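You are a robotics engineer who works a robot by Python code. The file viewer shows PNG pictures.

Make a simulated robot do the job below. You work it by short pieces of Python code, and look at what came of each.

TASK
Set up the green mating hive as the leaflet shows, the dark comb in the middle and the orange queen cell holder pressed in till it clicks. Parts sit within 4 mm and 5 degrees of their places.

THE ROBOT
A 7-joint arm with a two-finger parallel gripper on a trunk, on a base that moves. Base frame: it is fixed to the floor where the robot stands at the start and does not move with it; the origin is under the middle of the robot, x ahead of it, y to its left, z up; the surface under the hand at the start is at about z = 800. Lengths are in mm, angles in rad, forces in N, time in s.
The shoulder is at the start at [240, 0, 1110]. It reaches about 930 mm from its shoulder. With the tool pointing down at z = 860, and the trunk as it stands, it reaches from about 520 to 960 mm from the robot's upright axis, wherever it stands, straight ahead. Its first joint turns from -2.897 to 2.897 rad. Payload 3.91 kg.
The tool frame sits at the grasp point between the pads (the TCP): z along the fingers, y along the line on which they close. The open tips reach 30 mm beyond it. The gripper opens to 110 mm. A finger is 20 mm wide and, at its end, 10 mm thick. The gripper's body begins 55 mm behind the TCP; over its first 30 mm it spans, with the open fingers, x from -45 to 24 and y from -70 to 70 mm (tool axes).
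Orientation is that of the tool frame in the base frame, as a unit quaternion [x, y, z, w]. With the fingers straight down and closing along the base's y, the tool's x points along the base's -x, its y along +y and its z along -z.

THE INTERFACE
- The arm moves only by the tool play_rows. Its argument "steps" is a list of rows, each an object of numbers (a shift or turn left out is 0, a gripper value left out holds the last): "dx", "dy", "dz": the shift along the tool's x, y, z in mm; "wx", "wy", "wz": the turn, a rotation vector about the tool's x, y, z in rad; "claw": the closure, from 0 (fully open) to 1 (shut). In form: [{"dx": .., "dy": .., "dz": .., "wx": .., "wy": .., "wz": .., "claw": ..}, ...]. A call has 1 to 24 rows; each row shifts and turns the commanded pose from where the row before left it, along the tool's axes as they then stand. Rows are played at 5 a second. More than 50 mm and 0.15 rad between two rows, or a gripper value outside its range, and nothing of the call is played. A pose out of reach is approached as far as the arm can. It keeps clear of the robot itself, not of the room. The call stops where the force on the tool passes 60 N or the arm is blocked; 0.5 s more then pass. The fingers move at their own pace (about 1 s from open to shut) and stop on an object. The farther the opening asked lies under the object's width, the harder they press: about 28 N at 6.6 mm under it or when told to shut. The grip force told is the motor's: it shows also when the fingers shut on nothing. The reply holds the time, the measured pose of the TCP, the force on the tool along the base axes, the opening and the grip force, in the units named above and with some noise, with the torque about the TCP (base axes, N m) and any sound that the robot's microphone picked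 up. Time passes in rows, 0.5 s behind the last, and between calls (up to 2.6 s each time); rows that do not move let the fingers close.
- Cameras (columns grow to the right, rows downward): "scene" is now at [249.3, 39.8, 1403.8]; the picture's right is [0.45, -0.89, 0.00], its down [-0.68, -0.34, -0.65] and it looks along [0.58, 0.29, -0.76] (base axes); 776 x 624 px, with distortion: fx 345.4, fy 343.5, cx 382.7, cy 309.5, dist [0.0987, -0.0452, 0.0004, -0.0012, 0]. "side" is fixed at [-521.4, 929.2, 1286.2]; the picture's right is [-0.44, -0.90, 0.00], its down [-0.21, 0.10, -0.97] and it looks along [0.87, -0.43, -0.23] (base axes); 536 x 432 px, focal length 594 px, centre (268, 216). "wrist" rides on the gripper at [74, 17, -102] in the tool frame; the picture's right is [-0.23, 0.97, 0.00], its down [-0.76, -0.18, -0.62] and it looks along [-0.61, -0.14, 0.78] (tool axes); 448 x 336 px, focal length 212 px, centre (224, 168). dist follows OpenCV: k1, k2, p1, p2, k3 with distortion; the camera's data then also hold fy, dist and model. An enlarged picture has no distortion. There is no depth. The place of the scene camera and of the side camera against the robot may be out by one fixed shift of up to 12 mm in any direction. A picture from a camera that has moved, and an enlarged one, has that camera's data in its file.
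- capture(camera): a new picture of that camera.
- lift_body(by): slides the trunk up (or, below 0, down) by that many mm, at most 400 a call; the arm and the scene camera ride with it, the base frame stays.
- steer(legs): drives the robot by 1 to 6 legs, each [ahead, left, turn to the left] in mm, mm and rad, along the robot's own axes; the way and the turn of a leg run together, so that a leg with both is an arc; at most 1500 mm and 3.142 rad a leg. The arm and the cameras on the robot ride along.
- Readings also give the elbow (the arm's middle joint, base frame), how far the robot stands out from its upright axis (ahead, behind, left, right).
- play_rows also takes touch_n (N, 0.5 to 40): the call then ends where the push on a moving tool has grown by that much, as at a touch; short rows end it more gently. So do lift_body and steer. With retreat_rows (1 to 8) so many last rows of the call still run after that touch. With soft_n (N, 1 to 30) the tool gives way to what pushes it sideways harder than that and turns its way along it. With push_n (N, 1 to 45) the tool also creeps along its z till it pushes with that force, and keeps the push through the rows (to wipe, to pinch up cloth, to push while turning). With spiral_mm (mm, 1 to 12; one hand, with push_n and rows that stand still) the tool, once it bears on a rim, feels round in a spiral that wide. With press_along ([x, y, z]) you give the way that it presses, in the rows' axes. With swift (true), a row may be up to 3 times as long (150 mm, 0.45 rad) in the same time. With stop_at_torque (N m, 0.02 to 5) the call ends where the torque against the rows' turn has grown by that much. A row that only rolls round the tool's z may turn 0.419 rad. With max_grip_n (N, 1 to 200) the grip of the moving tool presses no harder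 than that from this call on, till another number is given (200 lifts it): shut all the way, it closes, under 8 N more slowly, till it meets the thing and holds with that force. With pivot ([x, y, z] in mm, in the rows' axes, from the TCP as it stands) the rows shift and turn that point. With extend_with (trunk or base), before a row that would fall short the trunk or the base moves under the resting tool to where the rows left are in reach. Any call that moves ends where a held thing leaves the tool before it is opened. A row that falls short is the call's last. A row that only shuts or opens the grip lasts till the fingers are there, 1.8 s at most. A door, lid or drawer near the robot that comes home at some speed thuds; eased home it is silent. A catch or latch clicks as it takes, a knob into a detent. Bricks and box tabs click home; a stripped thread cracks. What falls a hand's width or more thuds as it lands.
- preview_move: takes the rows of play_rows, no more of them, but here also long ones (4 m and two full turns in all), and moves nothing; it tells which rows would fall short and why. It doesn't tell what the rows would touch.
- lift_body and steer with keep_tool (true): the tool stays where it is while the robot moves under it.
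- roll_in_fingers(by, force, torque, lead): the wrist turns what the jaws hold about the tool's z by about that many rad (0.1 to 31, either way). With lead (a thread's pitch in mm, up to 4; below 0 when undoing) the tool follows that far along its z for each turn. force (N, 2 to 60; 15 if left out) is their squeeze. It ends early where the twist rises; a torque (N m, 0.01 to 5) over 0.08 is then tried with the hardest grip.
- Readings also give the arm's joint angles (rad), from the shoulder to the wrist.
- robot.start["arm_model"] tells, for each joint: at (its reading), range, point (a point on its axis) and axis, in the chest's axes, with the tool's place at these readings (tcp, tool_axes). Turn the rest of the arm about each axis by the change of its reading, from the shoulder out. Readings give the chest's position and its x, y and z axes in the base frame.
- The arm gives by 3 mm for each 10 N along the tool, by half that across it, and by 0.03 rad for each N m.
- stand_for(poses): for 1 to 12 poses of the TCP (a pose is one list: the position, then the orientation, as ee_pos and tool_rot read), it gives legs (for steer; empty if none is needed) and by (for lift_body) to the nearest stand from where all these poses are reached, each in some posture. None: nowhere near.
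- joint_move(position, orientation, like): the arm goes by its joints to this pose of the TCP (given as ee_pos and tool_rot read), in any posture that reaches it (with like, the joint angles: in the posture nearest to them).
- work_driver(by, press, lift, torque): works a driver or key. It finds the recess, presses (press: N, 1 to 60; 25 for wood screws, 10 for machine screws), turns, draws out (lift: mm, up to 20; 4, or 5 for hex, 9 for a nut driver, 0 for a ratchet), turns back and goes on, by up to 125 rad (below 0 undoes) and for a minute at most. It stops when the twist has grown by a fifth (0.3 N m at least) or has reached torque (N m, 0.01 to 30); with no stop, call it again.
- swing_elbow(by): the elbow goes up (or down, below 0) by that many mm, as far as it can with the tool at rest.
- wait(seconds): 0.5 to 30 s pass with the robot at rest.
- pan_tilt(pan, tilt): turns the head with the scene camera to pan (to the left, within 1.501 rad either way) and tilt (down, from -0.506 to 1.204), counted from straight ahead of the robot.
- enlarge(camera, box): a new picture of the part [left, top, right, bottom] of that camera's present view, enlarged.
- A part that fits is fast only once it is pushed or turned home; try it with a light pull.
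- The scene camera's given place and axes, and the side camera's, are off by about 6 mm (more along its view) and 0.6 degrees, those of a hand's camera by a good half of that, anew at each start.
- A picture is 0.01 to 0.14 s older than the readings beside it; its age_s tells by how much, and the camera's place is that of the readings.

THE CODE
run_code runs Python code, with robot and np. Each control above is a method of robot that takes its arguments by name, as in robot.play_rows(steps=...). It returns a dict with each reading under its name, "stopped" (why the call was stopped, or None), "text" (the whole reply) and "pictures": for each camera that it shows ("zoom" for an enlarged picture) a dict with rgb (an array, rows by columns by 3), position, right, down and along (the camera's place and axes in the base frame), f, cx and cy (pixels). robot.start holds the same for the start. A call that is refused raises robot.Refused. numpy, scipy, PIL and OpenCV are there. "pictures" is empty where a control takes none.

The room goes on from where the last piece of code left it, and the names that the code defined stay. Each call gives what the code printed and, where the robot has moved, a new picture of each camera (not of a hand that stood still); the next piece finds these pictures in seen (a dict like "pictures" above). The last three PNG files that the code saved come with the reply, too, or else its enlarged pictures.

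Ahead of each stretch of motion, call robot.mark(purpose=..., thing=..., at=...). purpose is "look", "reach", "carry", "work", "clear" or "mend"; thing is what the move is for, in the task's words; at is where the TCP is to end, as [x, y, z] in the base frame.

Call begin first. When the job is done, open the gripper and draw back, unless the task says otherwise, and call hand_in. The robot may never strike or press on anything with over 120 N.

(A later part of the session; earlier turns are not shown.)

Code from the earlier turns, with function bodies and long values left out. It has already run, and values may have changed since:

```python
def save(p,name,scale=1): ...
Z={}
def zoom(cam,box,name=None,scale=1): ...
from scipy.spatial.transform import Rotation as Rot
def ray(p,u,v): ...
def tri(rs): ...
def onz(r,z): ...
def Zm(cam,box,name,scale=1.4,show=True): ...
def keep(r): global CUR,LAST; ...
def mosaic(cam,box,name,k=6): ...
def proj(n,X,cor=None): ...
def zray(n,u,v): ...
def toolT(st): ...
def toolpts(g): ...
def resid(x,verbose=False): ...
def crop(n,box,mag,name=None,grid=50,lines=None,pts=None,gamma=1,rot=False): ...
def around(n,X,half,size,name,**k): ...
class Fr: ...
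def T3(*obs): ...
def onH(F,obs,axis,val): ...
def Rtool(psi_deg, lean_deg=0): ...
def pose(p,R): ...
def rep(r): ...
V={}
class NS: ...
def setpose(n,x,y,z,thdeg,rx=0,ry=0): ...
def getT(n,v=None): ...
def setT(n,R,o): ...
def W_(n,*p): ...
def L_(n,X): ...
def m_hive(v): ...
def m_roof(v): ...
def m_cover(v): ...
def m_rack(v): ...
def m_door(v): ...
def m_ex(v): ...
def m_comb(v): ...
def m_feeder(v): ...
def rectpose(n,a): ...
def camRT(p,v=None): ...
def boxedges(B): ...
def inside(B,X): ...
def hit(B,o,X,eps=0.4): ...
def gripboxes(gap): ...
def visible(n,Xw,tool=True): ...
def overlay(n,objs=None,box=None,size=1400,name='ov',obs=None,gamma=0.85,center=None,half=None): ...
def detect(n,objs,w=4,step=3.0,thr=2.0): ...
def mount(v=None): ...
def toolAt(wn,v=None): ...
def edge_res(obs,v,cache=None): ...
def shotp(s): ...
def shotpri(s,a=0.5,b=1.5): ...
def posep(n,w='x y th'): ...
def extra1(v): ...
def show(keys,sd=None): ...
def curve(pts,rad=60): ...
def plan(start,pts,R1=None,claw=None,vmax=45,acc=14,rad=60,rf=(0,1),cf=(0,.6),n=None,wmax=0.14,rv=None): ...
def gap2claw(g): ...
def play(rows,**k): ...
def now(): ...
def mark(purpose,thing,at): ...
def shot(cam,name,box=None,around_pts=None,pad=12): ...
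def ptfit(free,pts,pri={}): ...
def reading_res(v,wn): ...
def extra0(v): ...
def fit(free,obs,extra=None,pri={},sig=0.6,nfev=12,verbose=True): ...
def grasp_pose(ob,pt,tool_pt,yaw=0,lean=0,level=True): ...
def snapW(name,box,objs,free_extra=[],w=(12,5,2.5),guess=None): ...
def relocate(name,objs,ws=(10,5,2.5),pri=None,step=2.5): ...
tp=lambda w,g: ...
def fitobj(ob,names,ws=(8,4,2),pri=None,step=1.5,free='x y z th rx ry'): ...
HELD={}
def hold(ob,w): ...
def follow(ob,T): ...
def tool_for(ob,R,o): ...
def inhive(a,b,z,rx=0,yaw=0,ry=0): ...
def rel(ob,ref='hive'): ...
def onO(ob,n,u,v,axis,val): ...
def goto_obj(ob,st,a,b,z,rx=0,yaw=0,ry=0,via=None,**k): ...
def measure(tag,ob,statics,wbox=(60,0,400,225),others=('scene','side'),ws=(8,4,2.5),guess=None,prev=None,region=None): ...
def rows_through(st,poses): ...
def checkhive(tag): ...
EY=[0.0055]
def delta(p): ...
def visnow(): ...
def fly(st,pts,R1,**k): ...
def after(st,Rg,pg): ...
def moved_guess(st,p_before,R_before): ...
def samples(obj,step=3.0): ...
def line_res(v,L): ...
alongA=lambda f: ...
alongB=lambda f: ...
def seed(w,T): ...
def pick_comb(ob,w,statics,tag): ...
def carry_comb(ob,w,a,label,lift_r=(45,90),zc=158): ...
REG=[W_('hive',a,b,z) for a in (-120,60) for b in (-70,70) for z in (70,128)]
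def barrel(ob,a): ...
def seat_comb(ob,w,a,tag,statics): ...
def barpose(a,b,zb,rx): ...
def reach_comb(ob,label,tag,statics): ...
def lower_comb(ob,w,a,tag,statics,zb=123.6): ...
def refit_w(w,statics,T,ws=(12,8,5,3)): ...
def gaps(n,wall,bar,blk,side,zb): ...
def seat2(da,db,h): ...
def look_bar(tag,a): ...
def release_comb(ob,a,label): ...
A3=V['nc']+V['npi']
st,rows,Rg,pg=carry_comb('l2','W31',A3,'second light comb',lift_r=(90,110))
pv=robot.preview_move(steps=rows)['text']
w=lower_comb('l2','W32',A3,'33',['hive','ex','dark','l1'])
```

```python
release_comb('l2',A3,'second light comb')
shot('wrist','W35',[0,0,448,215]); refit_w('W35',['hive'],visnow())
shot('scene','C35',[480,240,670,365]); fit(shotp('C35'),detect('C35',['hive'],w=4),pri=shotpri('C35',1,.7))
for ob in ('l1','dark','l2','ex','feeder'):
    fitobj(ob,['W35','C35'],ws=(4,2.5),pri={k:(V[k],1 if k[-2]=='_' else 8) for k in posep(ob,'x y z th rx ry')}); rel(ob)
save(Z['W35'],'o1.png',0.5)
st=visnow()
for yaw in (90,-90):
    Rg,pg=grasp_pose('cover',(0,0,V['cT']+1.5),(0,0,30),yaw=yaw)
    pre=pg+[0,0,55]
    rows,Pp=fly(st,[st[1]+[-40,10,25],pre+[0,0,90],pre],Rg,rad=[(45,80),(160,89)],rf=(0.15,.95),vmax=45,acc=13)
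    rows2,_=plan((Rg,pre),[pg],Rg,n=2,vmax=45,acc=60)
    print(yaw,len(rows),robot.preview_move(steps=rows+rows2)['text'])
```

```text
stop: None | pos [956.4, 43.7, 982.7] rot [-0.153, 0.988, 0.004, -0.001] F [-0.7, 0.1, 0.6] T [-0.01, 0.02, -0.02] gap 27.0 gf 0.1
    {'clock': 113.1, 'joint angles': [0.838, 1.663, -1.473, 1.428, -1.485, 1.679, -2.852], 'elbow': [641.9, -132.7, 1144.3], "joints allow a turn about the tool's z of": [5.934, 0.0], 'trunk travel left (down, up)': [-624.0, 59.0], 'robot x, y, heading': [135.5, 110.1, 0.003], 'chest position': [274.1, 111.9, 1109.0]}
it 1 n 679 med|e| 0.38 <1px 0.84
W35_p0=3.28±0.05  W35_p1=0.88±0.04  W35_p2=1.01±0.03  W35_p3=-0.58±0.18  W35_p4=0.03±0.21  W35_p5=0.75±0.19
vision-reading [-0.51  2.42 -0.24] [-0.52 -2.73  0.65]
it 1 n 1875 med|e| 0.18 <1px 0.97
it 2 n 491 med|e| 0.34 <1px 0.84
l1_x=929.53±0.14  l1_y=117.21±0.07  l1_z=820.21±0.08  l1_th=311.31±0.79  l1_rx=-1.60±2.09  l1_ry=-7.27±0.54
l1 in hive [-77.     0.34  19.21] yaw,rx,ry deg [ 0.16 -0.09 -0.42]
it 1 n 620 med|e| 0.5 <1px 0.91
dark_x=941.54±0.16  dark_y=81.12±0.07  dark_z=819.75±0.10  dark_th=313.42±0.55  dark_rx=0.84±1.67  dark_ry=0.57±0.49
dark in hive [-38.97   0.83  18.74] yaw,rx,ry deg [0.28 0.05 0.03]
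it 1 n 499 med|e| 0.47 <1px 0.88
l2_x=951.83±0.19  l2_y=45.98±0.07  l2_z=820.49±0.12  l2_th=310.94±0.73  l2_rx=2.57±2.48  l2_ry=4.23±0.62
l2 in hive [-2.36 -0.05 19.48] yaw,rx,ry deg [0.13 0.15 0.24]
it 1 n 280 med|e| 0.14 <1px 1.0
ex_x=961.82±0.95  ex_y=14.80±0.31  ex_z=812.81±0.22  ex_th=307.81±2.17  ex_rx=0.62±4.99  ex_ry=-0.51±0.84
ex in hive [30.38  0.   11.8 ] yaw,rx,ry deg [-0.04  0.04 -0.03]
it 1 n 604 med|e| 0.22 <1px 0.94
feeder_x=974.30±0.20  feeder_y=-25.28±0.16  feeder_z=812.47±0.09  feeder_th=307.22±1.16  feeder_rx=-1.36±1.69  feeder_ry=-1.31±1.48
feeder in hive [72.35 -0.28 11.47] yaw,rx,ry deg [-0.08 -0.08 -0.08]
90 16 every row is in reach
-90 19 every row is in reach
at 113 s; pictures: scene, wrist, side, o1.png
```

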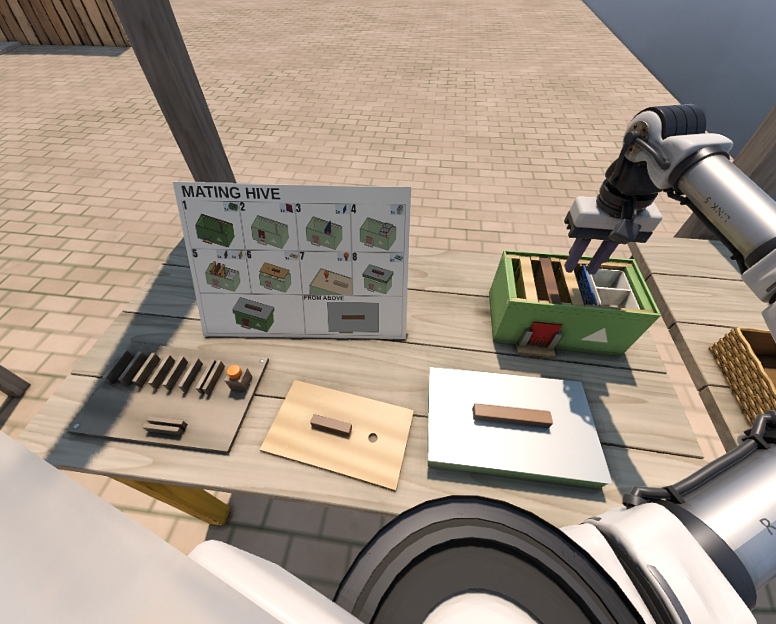

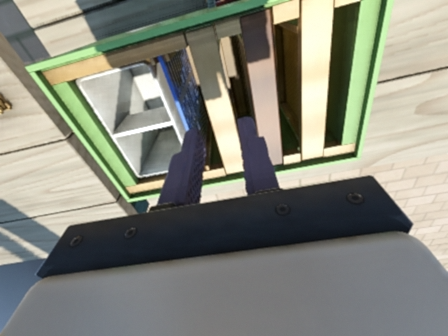

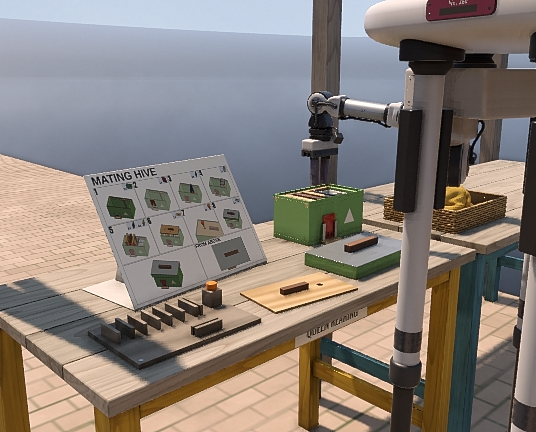

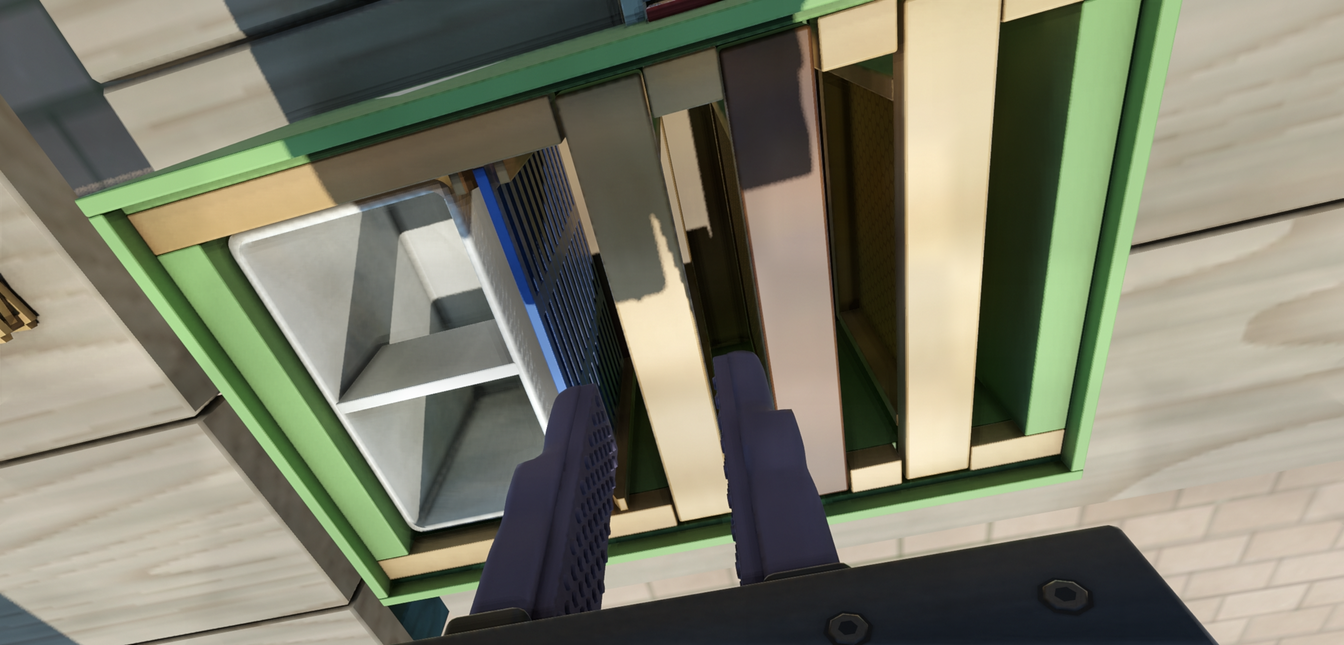

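```python
EY[0]=0.0
st=visnow()
Rg,pg=grasp_pose('cover',(0,0,V['cT']+1.5),(0,0,30),yaw=90)
pre=pg+[0,0,55]
rows,Pp=fly(st,[st[1]+[-40,10,25],pre+[0,0,90],pre],Rg,rad=[(45,80),(160,89)],rf=(0.25,1),vmax=45,acc=13,claw=gap2claw(36),cf=(.3,.6),wmax=.148)
pv=robot.preview_move(steps=rows)['text']; print(len(rows),pv); assert 'every row' in pv
mark('reach','inner cover',pg)
r=play(rows); after(st,Rg,pre)
w=measure('36',None,['cover','rack'],wbox=(20,0,448,215),ws=(18,10,5,3),guess=visnow())
print('tool-pre',(toolAt(w)[1]-pre)@getT('cover')[0])
overlay(w,name='o2',size=1400)
```

```text
16 every row is in reach
stop: None | pos [554.3, 324.3, 890.2] rot [0.768, -0.64, 0.003, 0.002] F [0.2, -0.2, -0.1] T [0.02, 0.01, -0.01] gap 35.9 gf 0.0
    {'clock': 116.8, 'joint angles': [0.393, 1.611, -1.632, 2.545, -1.599, 1.51, -2.742], 'elbow': [720.7, 3.3, 1118.8], "joints allow a turn about the tool's z of": [5.76, -0.175], 'trunk travel left (down, up)': [-624.0, 59.0], 'robot x, y, heading': [135.5, 110.1, 0.003], 'chest position': [274.0, 112.0, 1109.0]}
arrived - target [-1.27 -1.84 -2.53] rot [-6.92 -2.04  3.51] implied yaw err mrad 4.6
it 1 n 178 med|e| 0.31 <1px 0.99
W36_p0=3.26±0.29  W36_p1=0.74±0.31  W36_p2=1.58±0.13  W36_p3=-4.93±1.54  W36_p4=-2.81±1.34  W36_p5=-3.98±0.79
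vision-reading [0.08 1.   1.08] [ 6.21 -8.1  -0.92]
tool-pre [ 1.43 -0.93 -1.75]
at 117 s; pictures: scene, wrist, side, o2.png
```

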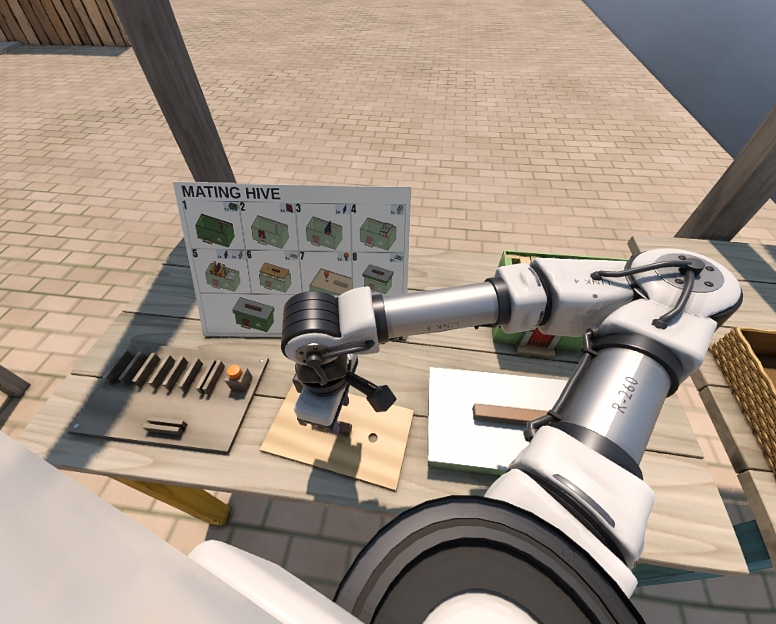

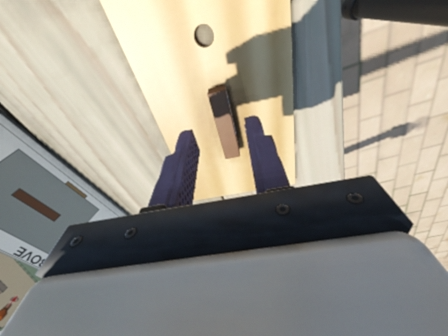

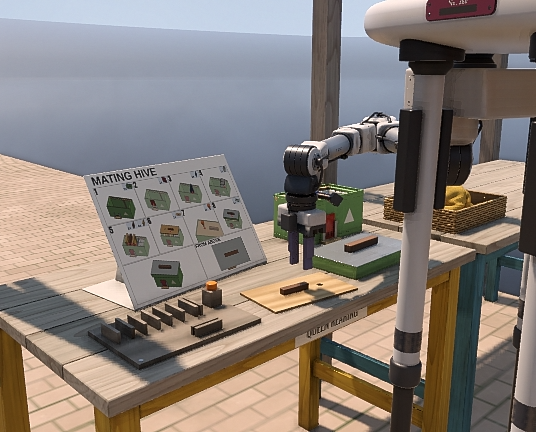

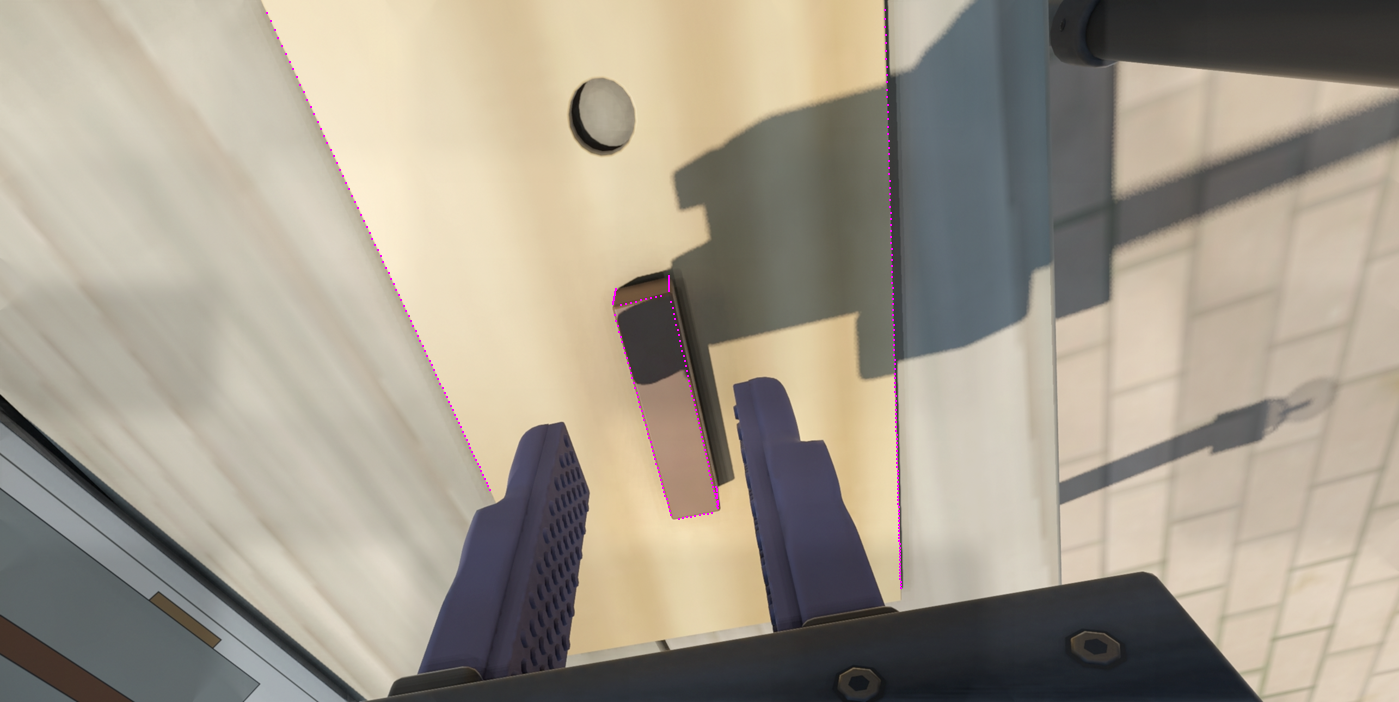

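```python
hp=np.array([onO('cover','o2',u,v,2,V['cT']) for u,v in [(600,77),(569,116),(604,155),(636,116),(578,88),(625,88),(580,144),(628,143)]])
A_=np.c_[2*hp[:,:2],np.ones(len(hp))]; c_=np.linalg.lstsq(A_,(hp[:,:2]**2).sum(1),rcond=None)[0]; print('hole',c_[:2],'dia',2*np.sqrt(c_[2]+c_[0]**2+c_[1]**2))
Rg,pg=grasp_pose('cover',(0,0,V['cT']+2.2),(0,0,30),yaw=90)
Rw,pw=toolAt('W36'); Rs=Rot.from_rotvec(Rot.from_matrix(Rw@now()[0].T).as_rotvec()*0.3).as_matrix()@now()[0]
st=(Rs,0.7*pw+0.3*visnow()[1])
rows,Pp=plan(st,[pg+[0,0,25],pg],Rg,vmax=18,acc=7,rad=22,rf=(0,.7))
pv=robot.preview_move(steps=rows)['text']; print(len(rows),pv); assert 'every row' in pv
r=play(rows+[{'claw':1.0}],max_grip_n=40)
w=measure('37',None,['cover','rack'],wbox=(20,0,448,215),ws=(14,8,5,3),guess=(Rg,pg))
print('tool-plan',(toolAt(w)[1]-pg)@getT('cover')[0]); print(hold('cover',w))
overlay(w,name='o2',size=1400)
```

```text
hole [58.52 -0.15] dia 15.67587509144913
6 every row is in reach
stop: None | pos [555.6, 326.1, 838.5] rot [0.768, -0.641, -0.001, -0.001] F [-0.6, -0.1, 0.1] T [0.06, 0.01, 0.01] gap 15.4 gf 28.1
    {'clock': 119.3, 'joint angles': [0.386, 1.557, -1.787, 2.525, -1.758, 1.456, -2.74], 'elbow': [721.7, 7.5, 1091.5], "joints allow a turn about the tool's z of": [5.934, -0.175], 'trunk travel left (down, up)': [-624.0, 59.0], 'robot x, y, heading': [135.5, 110.1, 0.003], 'chest position': [275.6, 112.3, 1103.8]}
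it 2 n 121 med|e| 0.15 <1px 0.98
W37_p0=0.53±0.20  W37_p1=2.48±0.24  W37_p2=2.17±0.11  W37_p3=1.31±1.45  W37_p4=5.41±1.24  W37_p5=3.19±0.64
vision-reading [-0.33  1.6   1.49] [-0.28  5.33 -0.92]
tool-plan [-0.79  0.37  1.26]
(array([[ 1.  ,  0.  , -0.  ],
       [ 0.  , -1.  ,  0.01],
       [-0.  , -0.01, -1.  ]]), array([ 0.92,  0.18, 38.98]))
at 119 s; pictures: scene, wrist, side, o2.png
```

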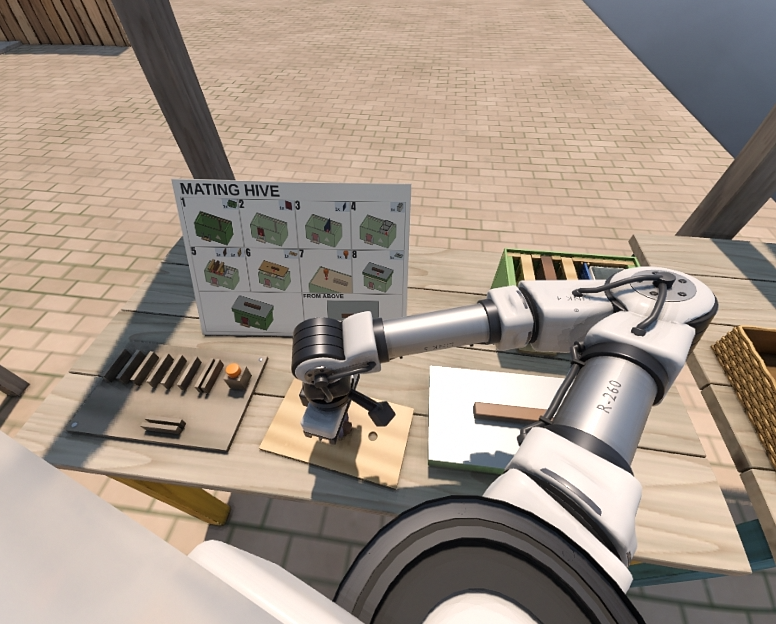

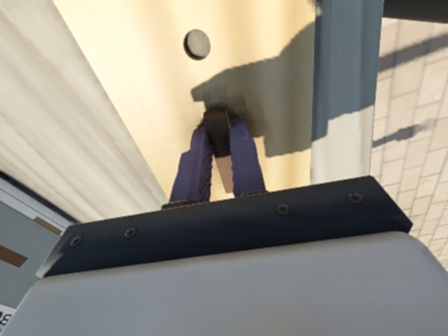

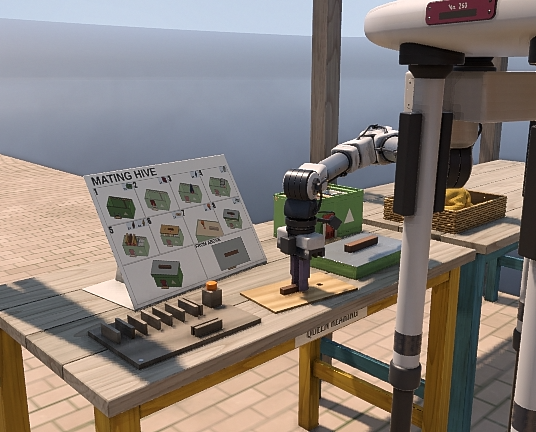

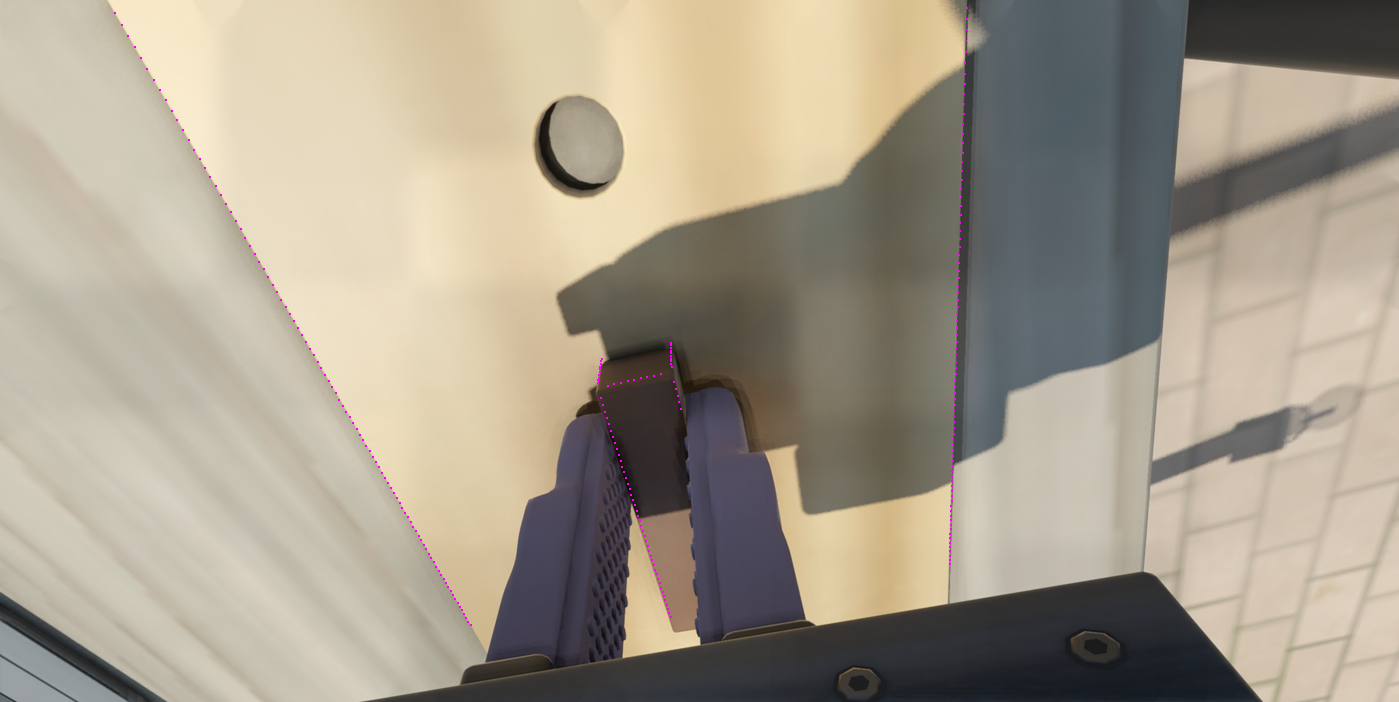

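```python
HELD['cover']=(np.array([[1,0,0],[0,-1,0],[0,0,-1.]]),np.array([0.7,0,38.6]))
st=(now()[0],0.5*(toolAt('W37')[1]+visnow()[1]))
Rg,pg=tool_for('cover',*inhive(0,0,138,yaw=180))
rv=Rot.from_matrix(Rg@st[0].T).as_rotvec(); print(rv)
if rv[2]>0: rv=rv*(1-2*np.pi/np.linalg.norm(rv))
top=pg[2]+30
mid=W_('rack',640,185,0); mid[2]=top
rows,Pp=fly(st,[np.r_[st[1][:2]+[15,0],top-20],mid,np.r_[pg[:2],top],pg],Rg,rad=[(90,100),(120,120),(80,29)],rf=(0.04,1),vmax=32,acc=9,wmax=.1485,rv=rv,n=24)
print(len(rows),max(np.hypot(np.hypot(x['wx'],x['wy']),x['wz']) for x in rows))
# clearance of the cover's outline along the path
R=st[0]; out=[]
for row,p in zip(rows,Pp):
    R=R@Rot.from_rotvec([row['wx'],row['wy'],row['wz']]).as_matrix()
    t=np.linspace(-1,1,15); ol=np.r_[np.c_[115*t,65+0*t],np.c_[115*t,-65+0*t],np.c_[115+0*t,65*t],np.c_[-115+0*t,65*t]]
    X=p+np.c_[ol,np.full(len(ol),38.6)]@R.T; Kp=L_('rack',X); Hp=L_('hive',X); Rp=L_('roof',X)
    dl=np.hypot(np.maximum(Kp[:,0]-540,0),np.maximum(259+Kp[:,2]*.39-Kp[:,1],0)).min()
    dh=np.linalg.norm(np.maximum(np.c_[np.abs(Hp[:,0])-120,np.abs(Hp[:,1])-70,Hp[:,2]-128],0),axis=1).min()
    dr=np.linalg.norm(np.maximum(np.c_[np.abs(Rp[:,0])-131,np.abs(Rp[:,1])-82,Rp[:,2]-54],0),axis=1).min()
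    out.append([Kp[:,2].min(),Kp[:,1].min(),dl,dh,dr])
print(np.array(out).round(0).T)
pv=robot.preview_move(steps=rows)['text']; print(pv)
```

```text
[-0.    0.   -3.01]
24 0.1438801421322623
[[  4.  18.  40.  69.  98. 123. 141. 152. 157. 159. 161. 163. 165. 166. 167. 168. 168. 168. 168. 167. 162. 153. 142. 138.]
 [-19. -22. -29. -39. -43. -42. -35. -23.  -8.   9.  30.  54.  64.  76.  91. 109. 130. 155. 182. 212. 243. 269. 284. 288.]
 [121. 121. 118. 114. 109. 101.  91.  78.  65.  65.  58.  39.  47.  81. 106. 119. 120. 108. 106. 124. 149. 168. 178. 181.]
 [227. 229. 234. 244. 252. 249. 232. 204. 168. 129.  89.  54.  37.  38.  39.  40.  40.  40.  40.  39.  34.  25.  14.  10.]
 [ 25.  22.  18.  21.  45.  69.  87.  98. 103. 105. 107. 109. 111. 112. 113. 114. 114. 114. 114. 115. 121. 127. 129. 127.]]
every row is in reach
at 119 s; pictures: scene, wrist, side
```

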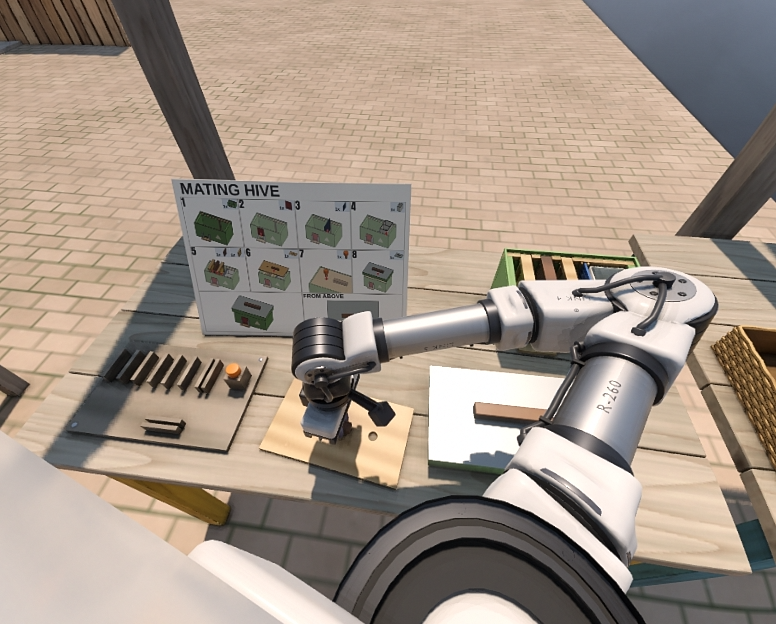

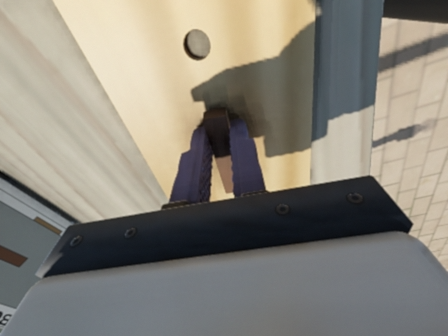

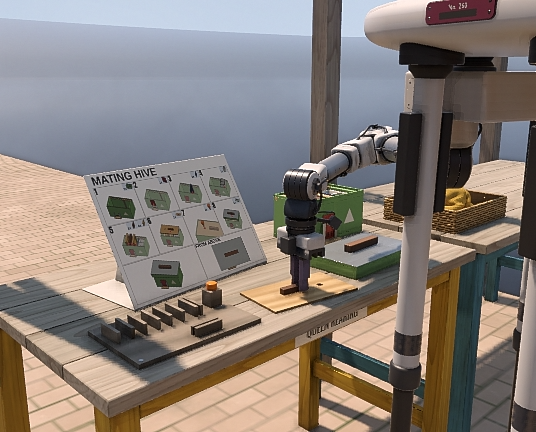

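```python
mark('carry','inner cover',pg-[0,0,17])
r=play(rows); after(st,Rg,pg)
follow('cover',visnow())
shot('scene','C38',[475,225,690,370]); shot('side','S38',[265,160,375,252]); shot('wrist','W38',[20,0,448,215]); seed('W38',visnow())
fit(shotp('C38'),detect('C38',['hive'],w=4),pri=shotpri('C38',1,.7))
overlay('C38',['hive','cover'],name='o1',size=1300); overlay('S38',['hive','cover'],name='o2',size=1100); overlay('W38',['hive','cover'],name='o3',size=1100)
```

```text
stop: None | pos [953.0, 38.4, 975.4] rot [0.592, 0.806, 0.0, -0.003] F [0.1, -0.8, -1.4] T [-0.02, -0.01, 0.02] gap 15.4 gf 27.9
    {'clock': 124.6, 'joint angles': [0.853, 1.744, -1.567, 1.442, -1.396, 1.599, -1.285], 'elbow': [634.8, -131.2, 1168.3], "joints allow a turn about the tool's z of": [4.363, -1.571], 'trunk travel left (down, up)': [-625.0, 57.0], 'robot x, y, heading': [135.5, 110.1, 0.003], 'chest position': [275.8, 112.3, 1103.8]}
arrived - target [-1.68 -1.75 -1.91] rot [ 3.54  4.84 -4.8 ] implied yaw err mrad -4.9
it 1 n 1505 med|e| 0.14 <1px 0.95
at 125 s; pictures: scene, wrist, side, o1.png, o2.png, o3.png
```

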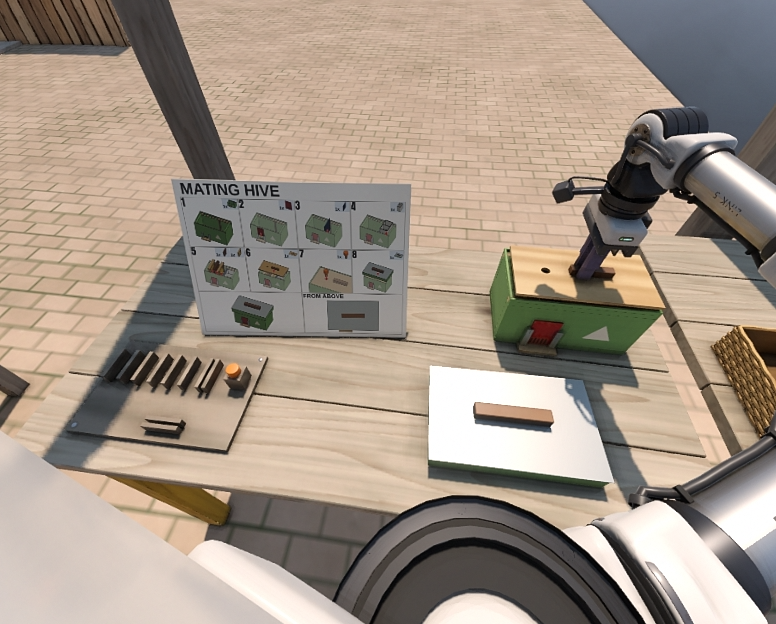

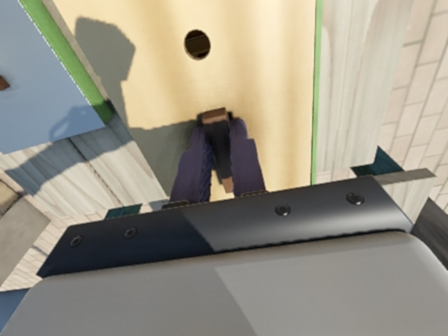

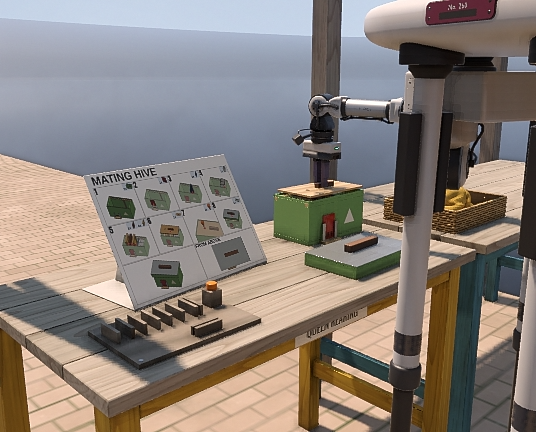

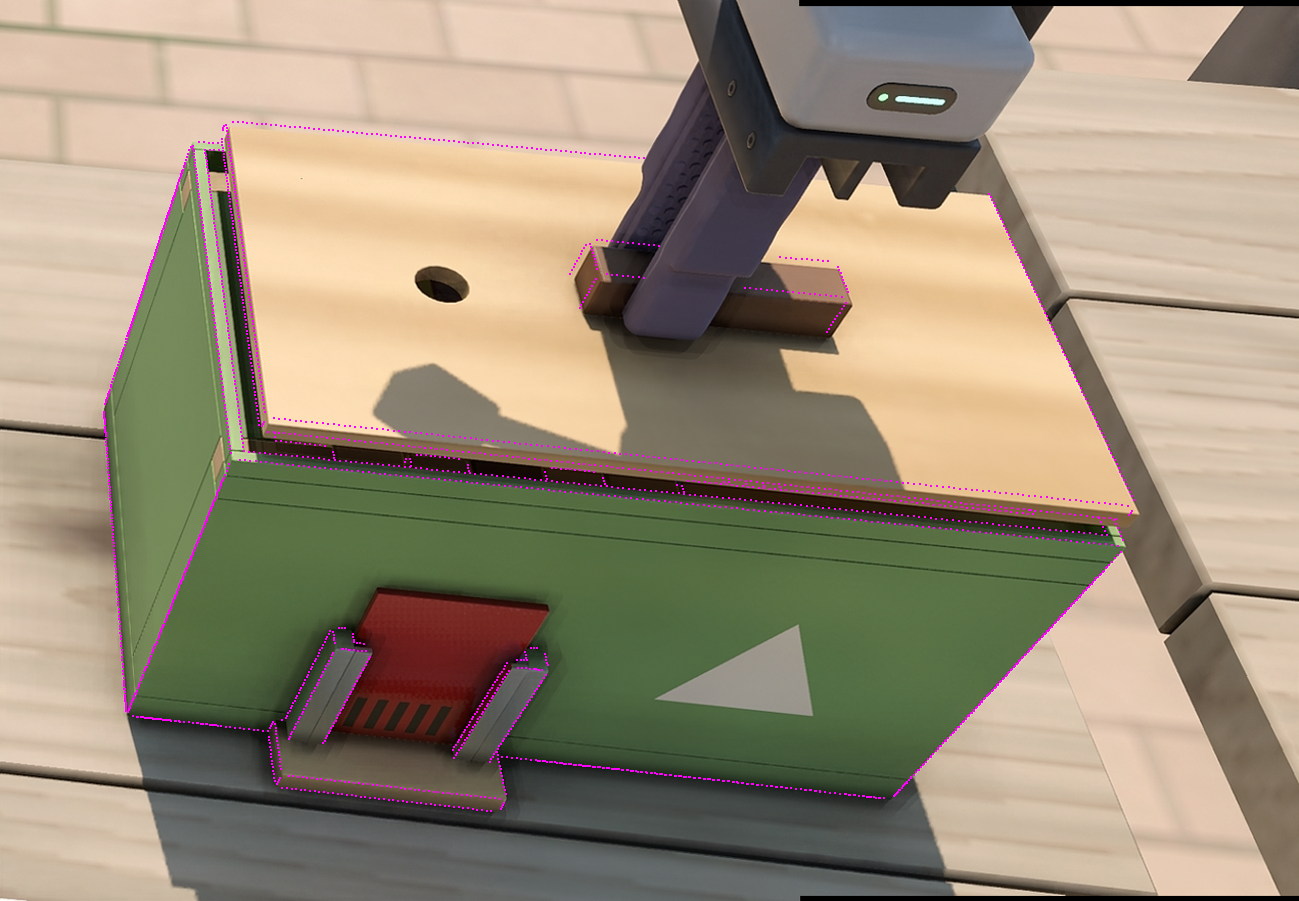

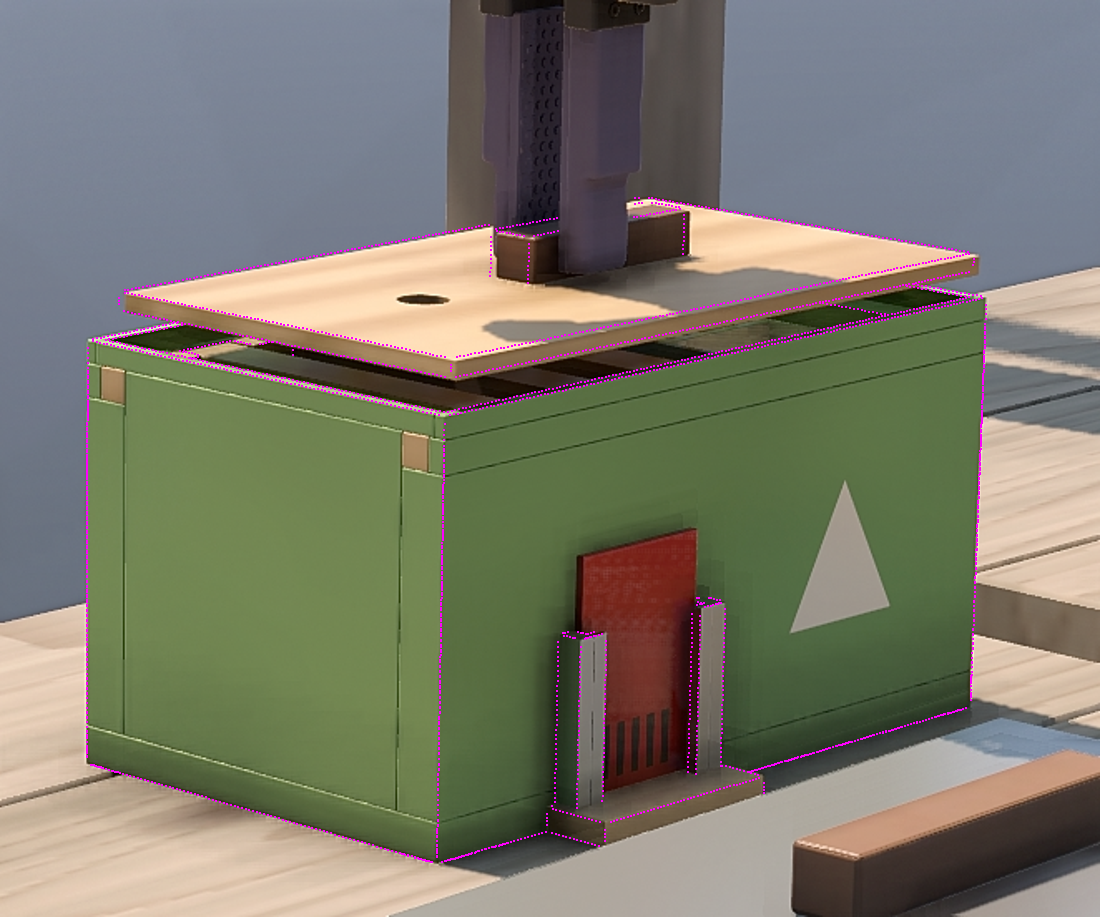

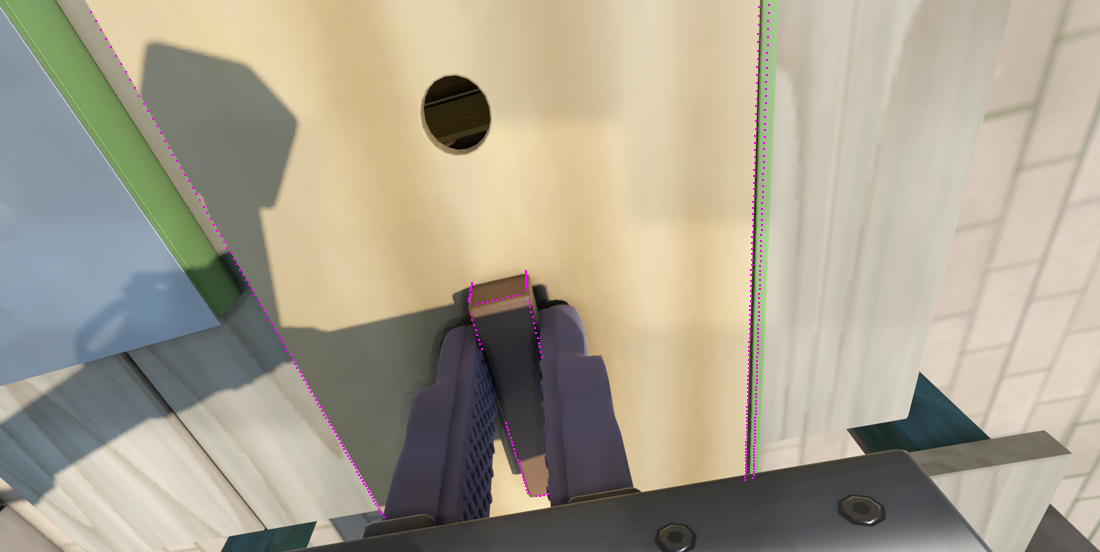

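```python
ns=NS(V); fr6=posep('cover','x y z th rx ry')
ptfit(fr6,[('cover',(ns.cA,ns.cB,ns.cT),'o1',265,424),('cover',(-ns.cA,ns.cB,ns.cT),'o1',1139,512),('cover',(ns.cA,-ns.cB,ns.cT),'o1',230,126),('cover',(-ns.cA,-ns.cB,ns.cT),'o1',990,196),('cover',(ns.cA,ns.cB,ns.cT),'o2',456,363),('cover',(-ns.cA,ns.cB,ns.cT),'o2',979,256),('cover',(ns.cA,-ns.cB,ns.cT),'o2',124,293)])
rel('cover')
fitobj('cover',['C38','S38'],ws=(4,2.5)); rel('cover')
def corners(ob,A,B,z=0): 
    c=np.array([L_('hive',W_(ob,a,b,z)) for a in (A,-A) for b in (B,-B)]); print(c); return c
corners('cover',V['cA'],V['cB']); print('recess',V['hAr'],V['hBr'])
overlay('C38',['hive','cover'],name='o1',size=1300)
```

```text
pt res [ 1.51 -0.62  0.    1.72 -2.08 -0.58  0.43 -1.61 -0.46 -0.48  0.66  0.22  0.02  1.29]
cover in hive [  1.34  -3.78 135.5 ] yaw,rx,ry deg [179.58   0.07  -0.21]
it 1 n 1507 med|e| 0.32 <1px 0.99
cover_x=949.34±0.09  cover_y=40.90±0.04  cover_z=936.46±0.06  cover_th=3443.70±0.62  cover_rx=2.38±0.89  cover_ry=-5.73±0.48
cover in hive [  1.72  -3.96 135.46] yaw,rx,ry deg [179.63   0.14  -0.33]
[[-113.54  -68.53  136.27]
 [-112.69   62.1   135.96]
 [ 116.14  -70.02  134.96]
 [ 116.99   60.61  134.64]]
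recess 116.06717137230265 66.60019450970314
at 125 s; pictures: o1.png
```

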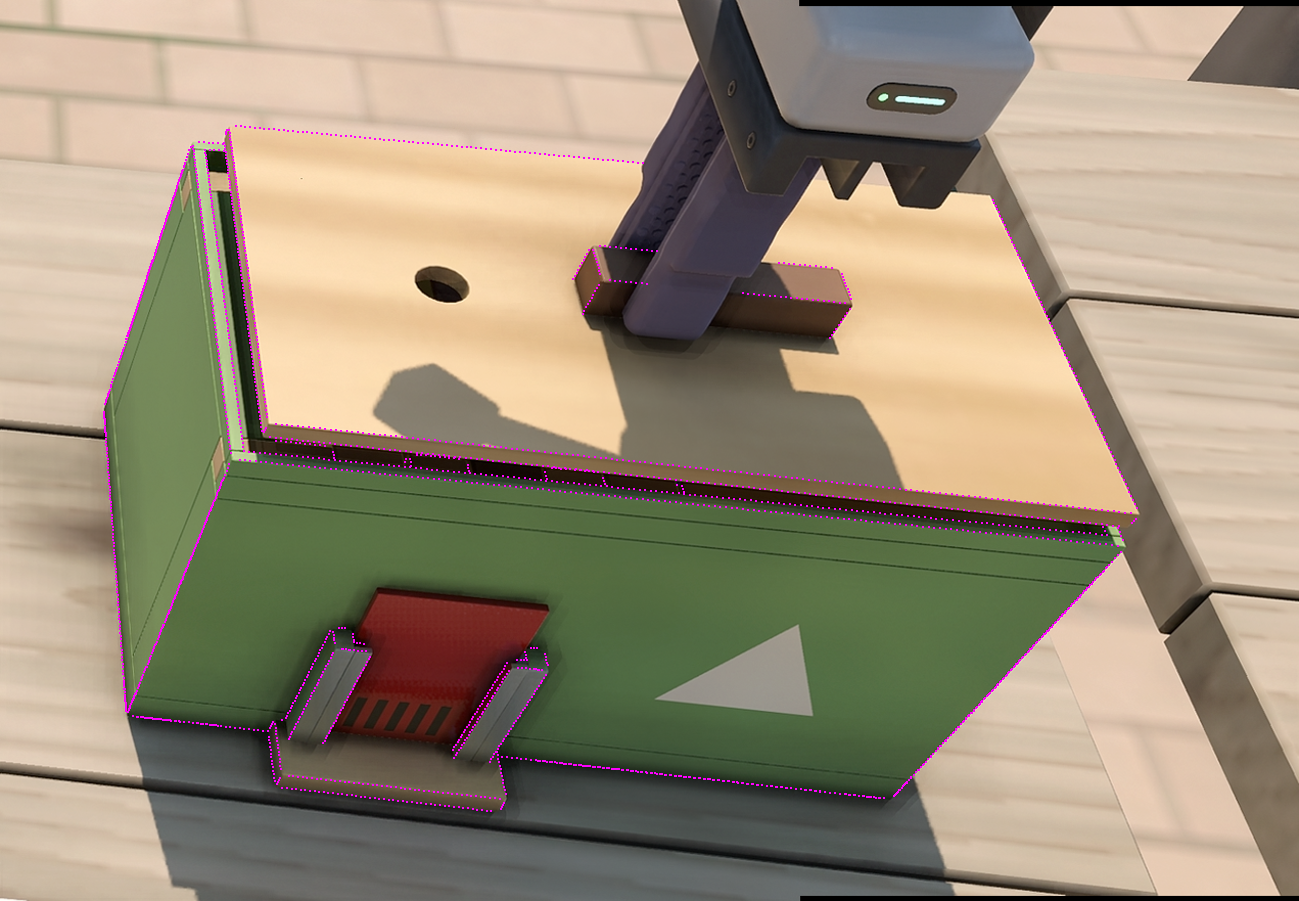

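```python
def sync(ob):
    # tool pose that goes with the fitted pose of the held part
    R,o=getT(ob); Rt=now()[0]; ot=o-Rt@HELD[ob][1]; HELD[ob]=(Rt.T@R,HELD[ob][1]); return Rt,ot
def refit_ext(ob,tag,cbox=(475,225,690,370),sbox=(265,160,375,252),ws=(5,3,2)):
    shot('scene','C'+tag,list(cbox)); shot('side','S'+tag,list(sbox))
    for w_ in (4,2): fit(shotp('C'+tag),detect('C'+tag,['hive'],w=w_),pri=shotpri('C'+tag,1,.7),verbose=w_<3)
    fitobj(ob,['C'+tag,'S'+tag],ws=ws); rel(ob)
st=sync('cover')
poses=[tool_for('cover',*inhive(a,b,z,yaw=y,ry=ry)) for a,b,z,y,ry in [(1.0,-2.4,134.6,179.75,-.2),(0.2,-0.6,133,179.92,-.08),(0,-0.2,131.4,180,0),(0,-0.2,130.2,180,0)]]
r=play(rows_through(st,poses))
follow('cover',poses[-1]); refit_ext('cover','39'); corners('cover',V['cA'],V['cB'])
overlay('C39',['hive','cover'],name='o1',size=1300)
```

```text
stop: None | pos [955.7, 41.8, 971.4] rot [0.588, 0.809, -0.003, 0.002] F [0.6, 1.0, -0.8] T [-0.01, 0.01, -0.02] gap 15.4 gf 28.0
    {'clock': 125.6, 'joint angles': [0.841, 1.74, -1.576, 1.436, -1.408, 1.592, -1.29], 'elbow': [638.9, -128.4, 1165.3], "joints allow a turn about the tool's z of": [4.363, -1.571], 'trunk travel left (down, up)': [-618.0, 64.0], 'robot x, y, heading': [135.5, 110.1, 0.003], 'chest position': [275.8, 112.3, 1103.8]}
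it 1 n 1437 med|e| 0.14 <1px 0.99
it 1 n 1494 med|e| 0.27 <1px 0.99
cover_x=952.65±0.09  cover_y=43.83±0.04  cover_z=932.12±0.06  cover_th=3454.61±0.61  cover_rx=0.67±0.88  cover_ry=3.70±0.49
cover in hive [ -0.06   0.09 131.11] yaw,rx,ry deg [-179.75    0.04    0.21]
[[-114.61  -65.73  130.73]
 [-115.19   64.89  130.65]
 [ 115.07  -64.72  131.58]
 [ 114.49   65.91  131.5 ]]
at 126 s; pictures: scene, wrist, side, o1.png
```

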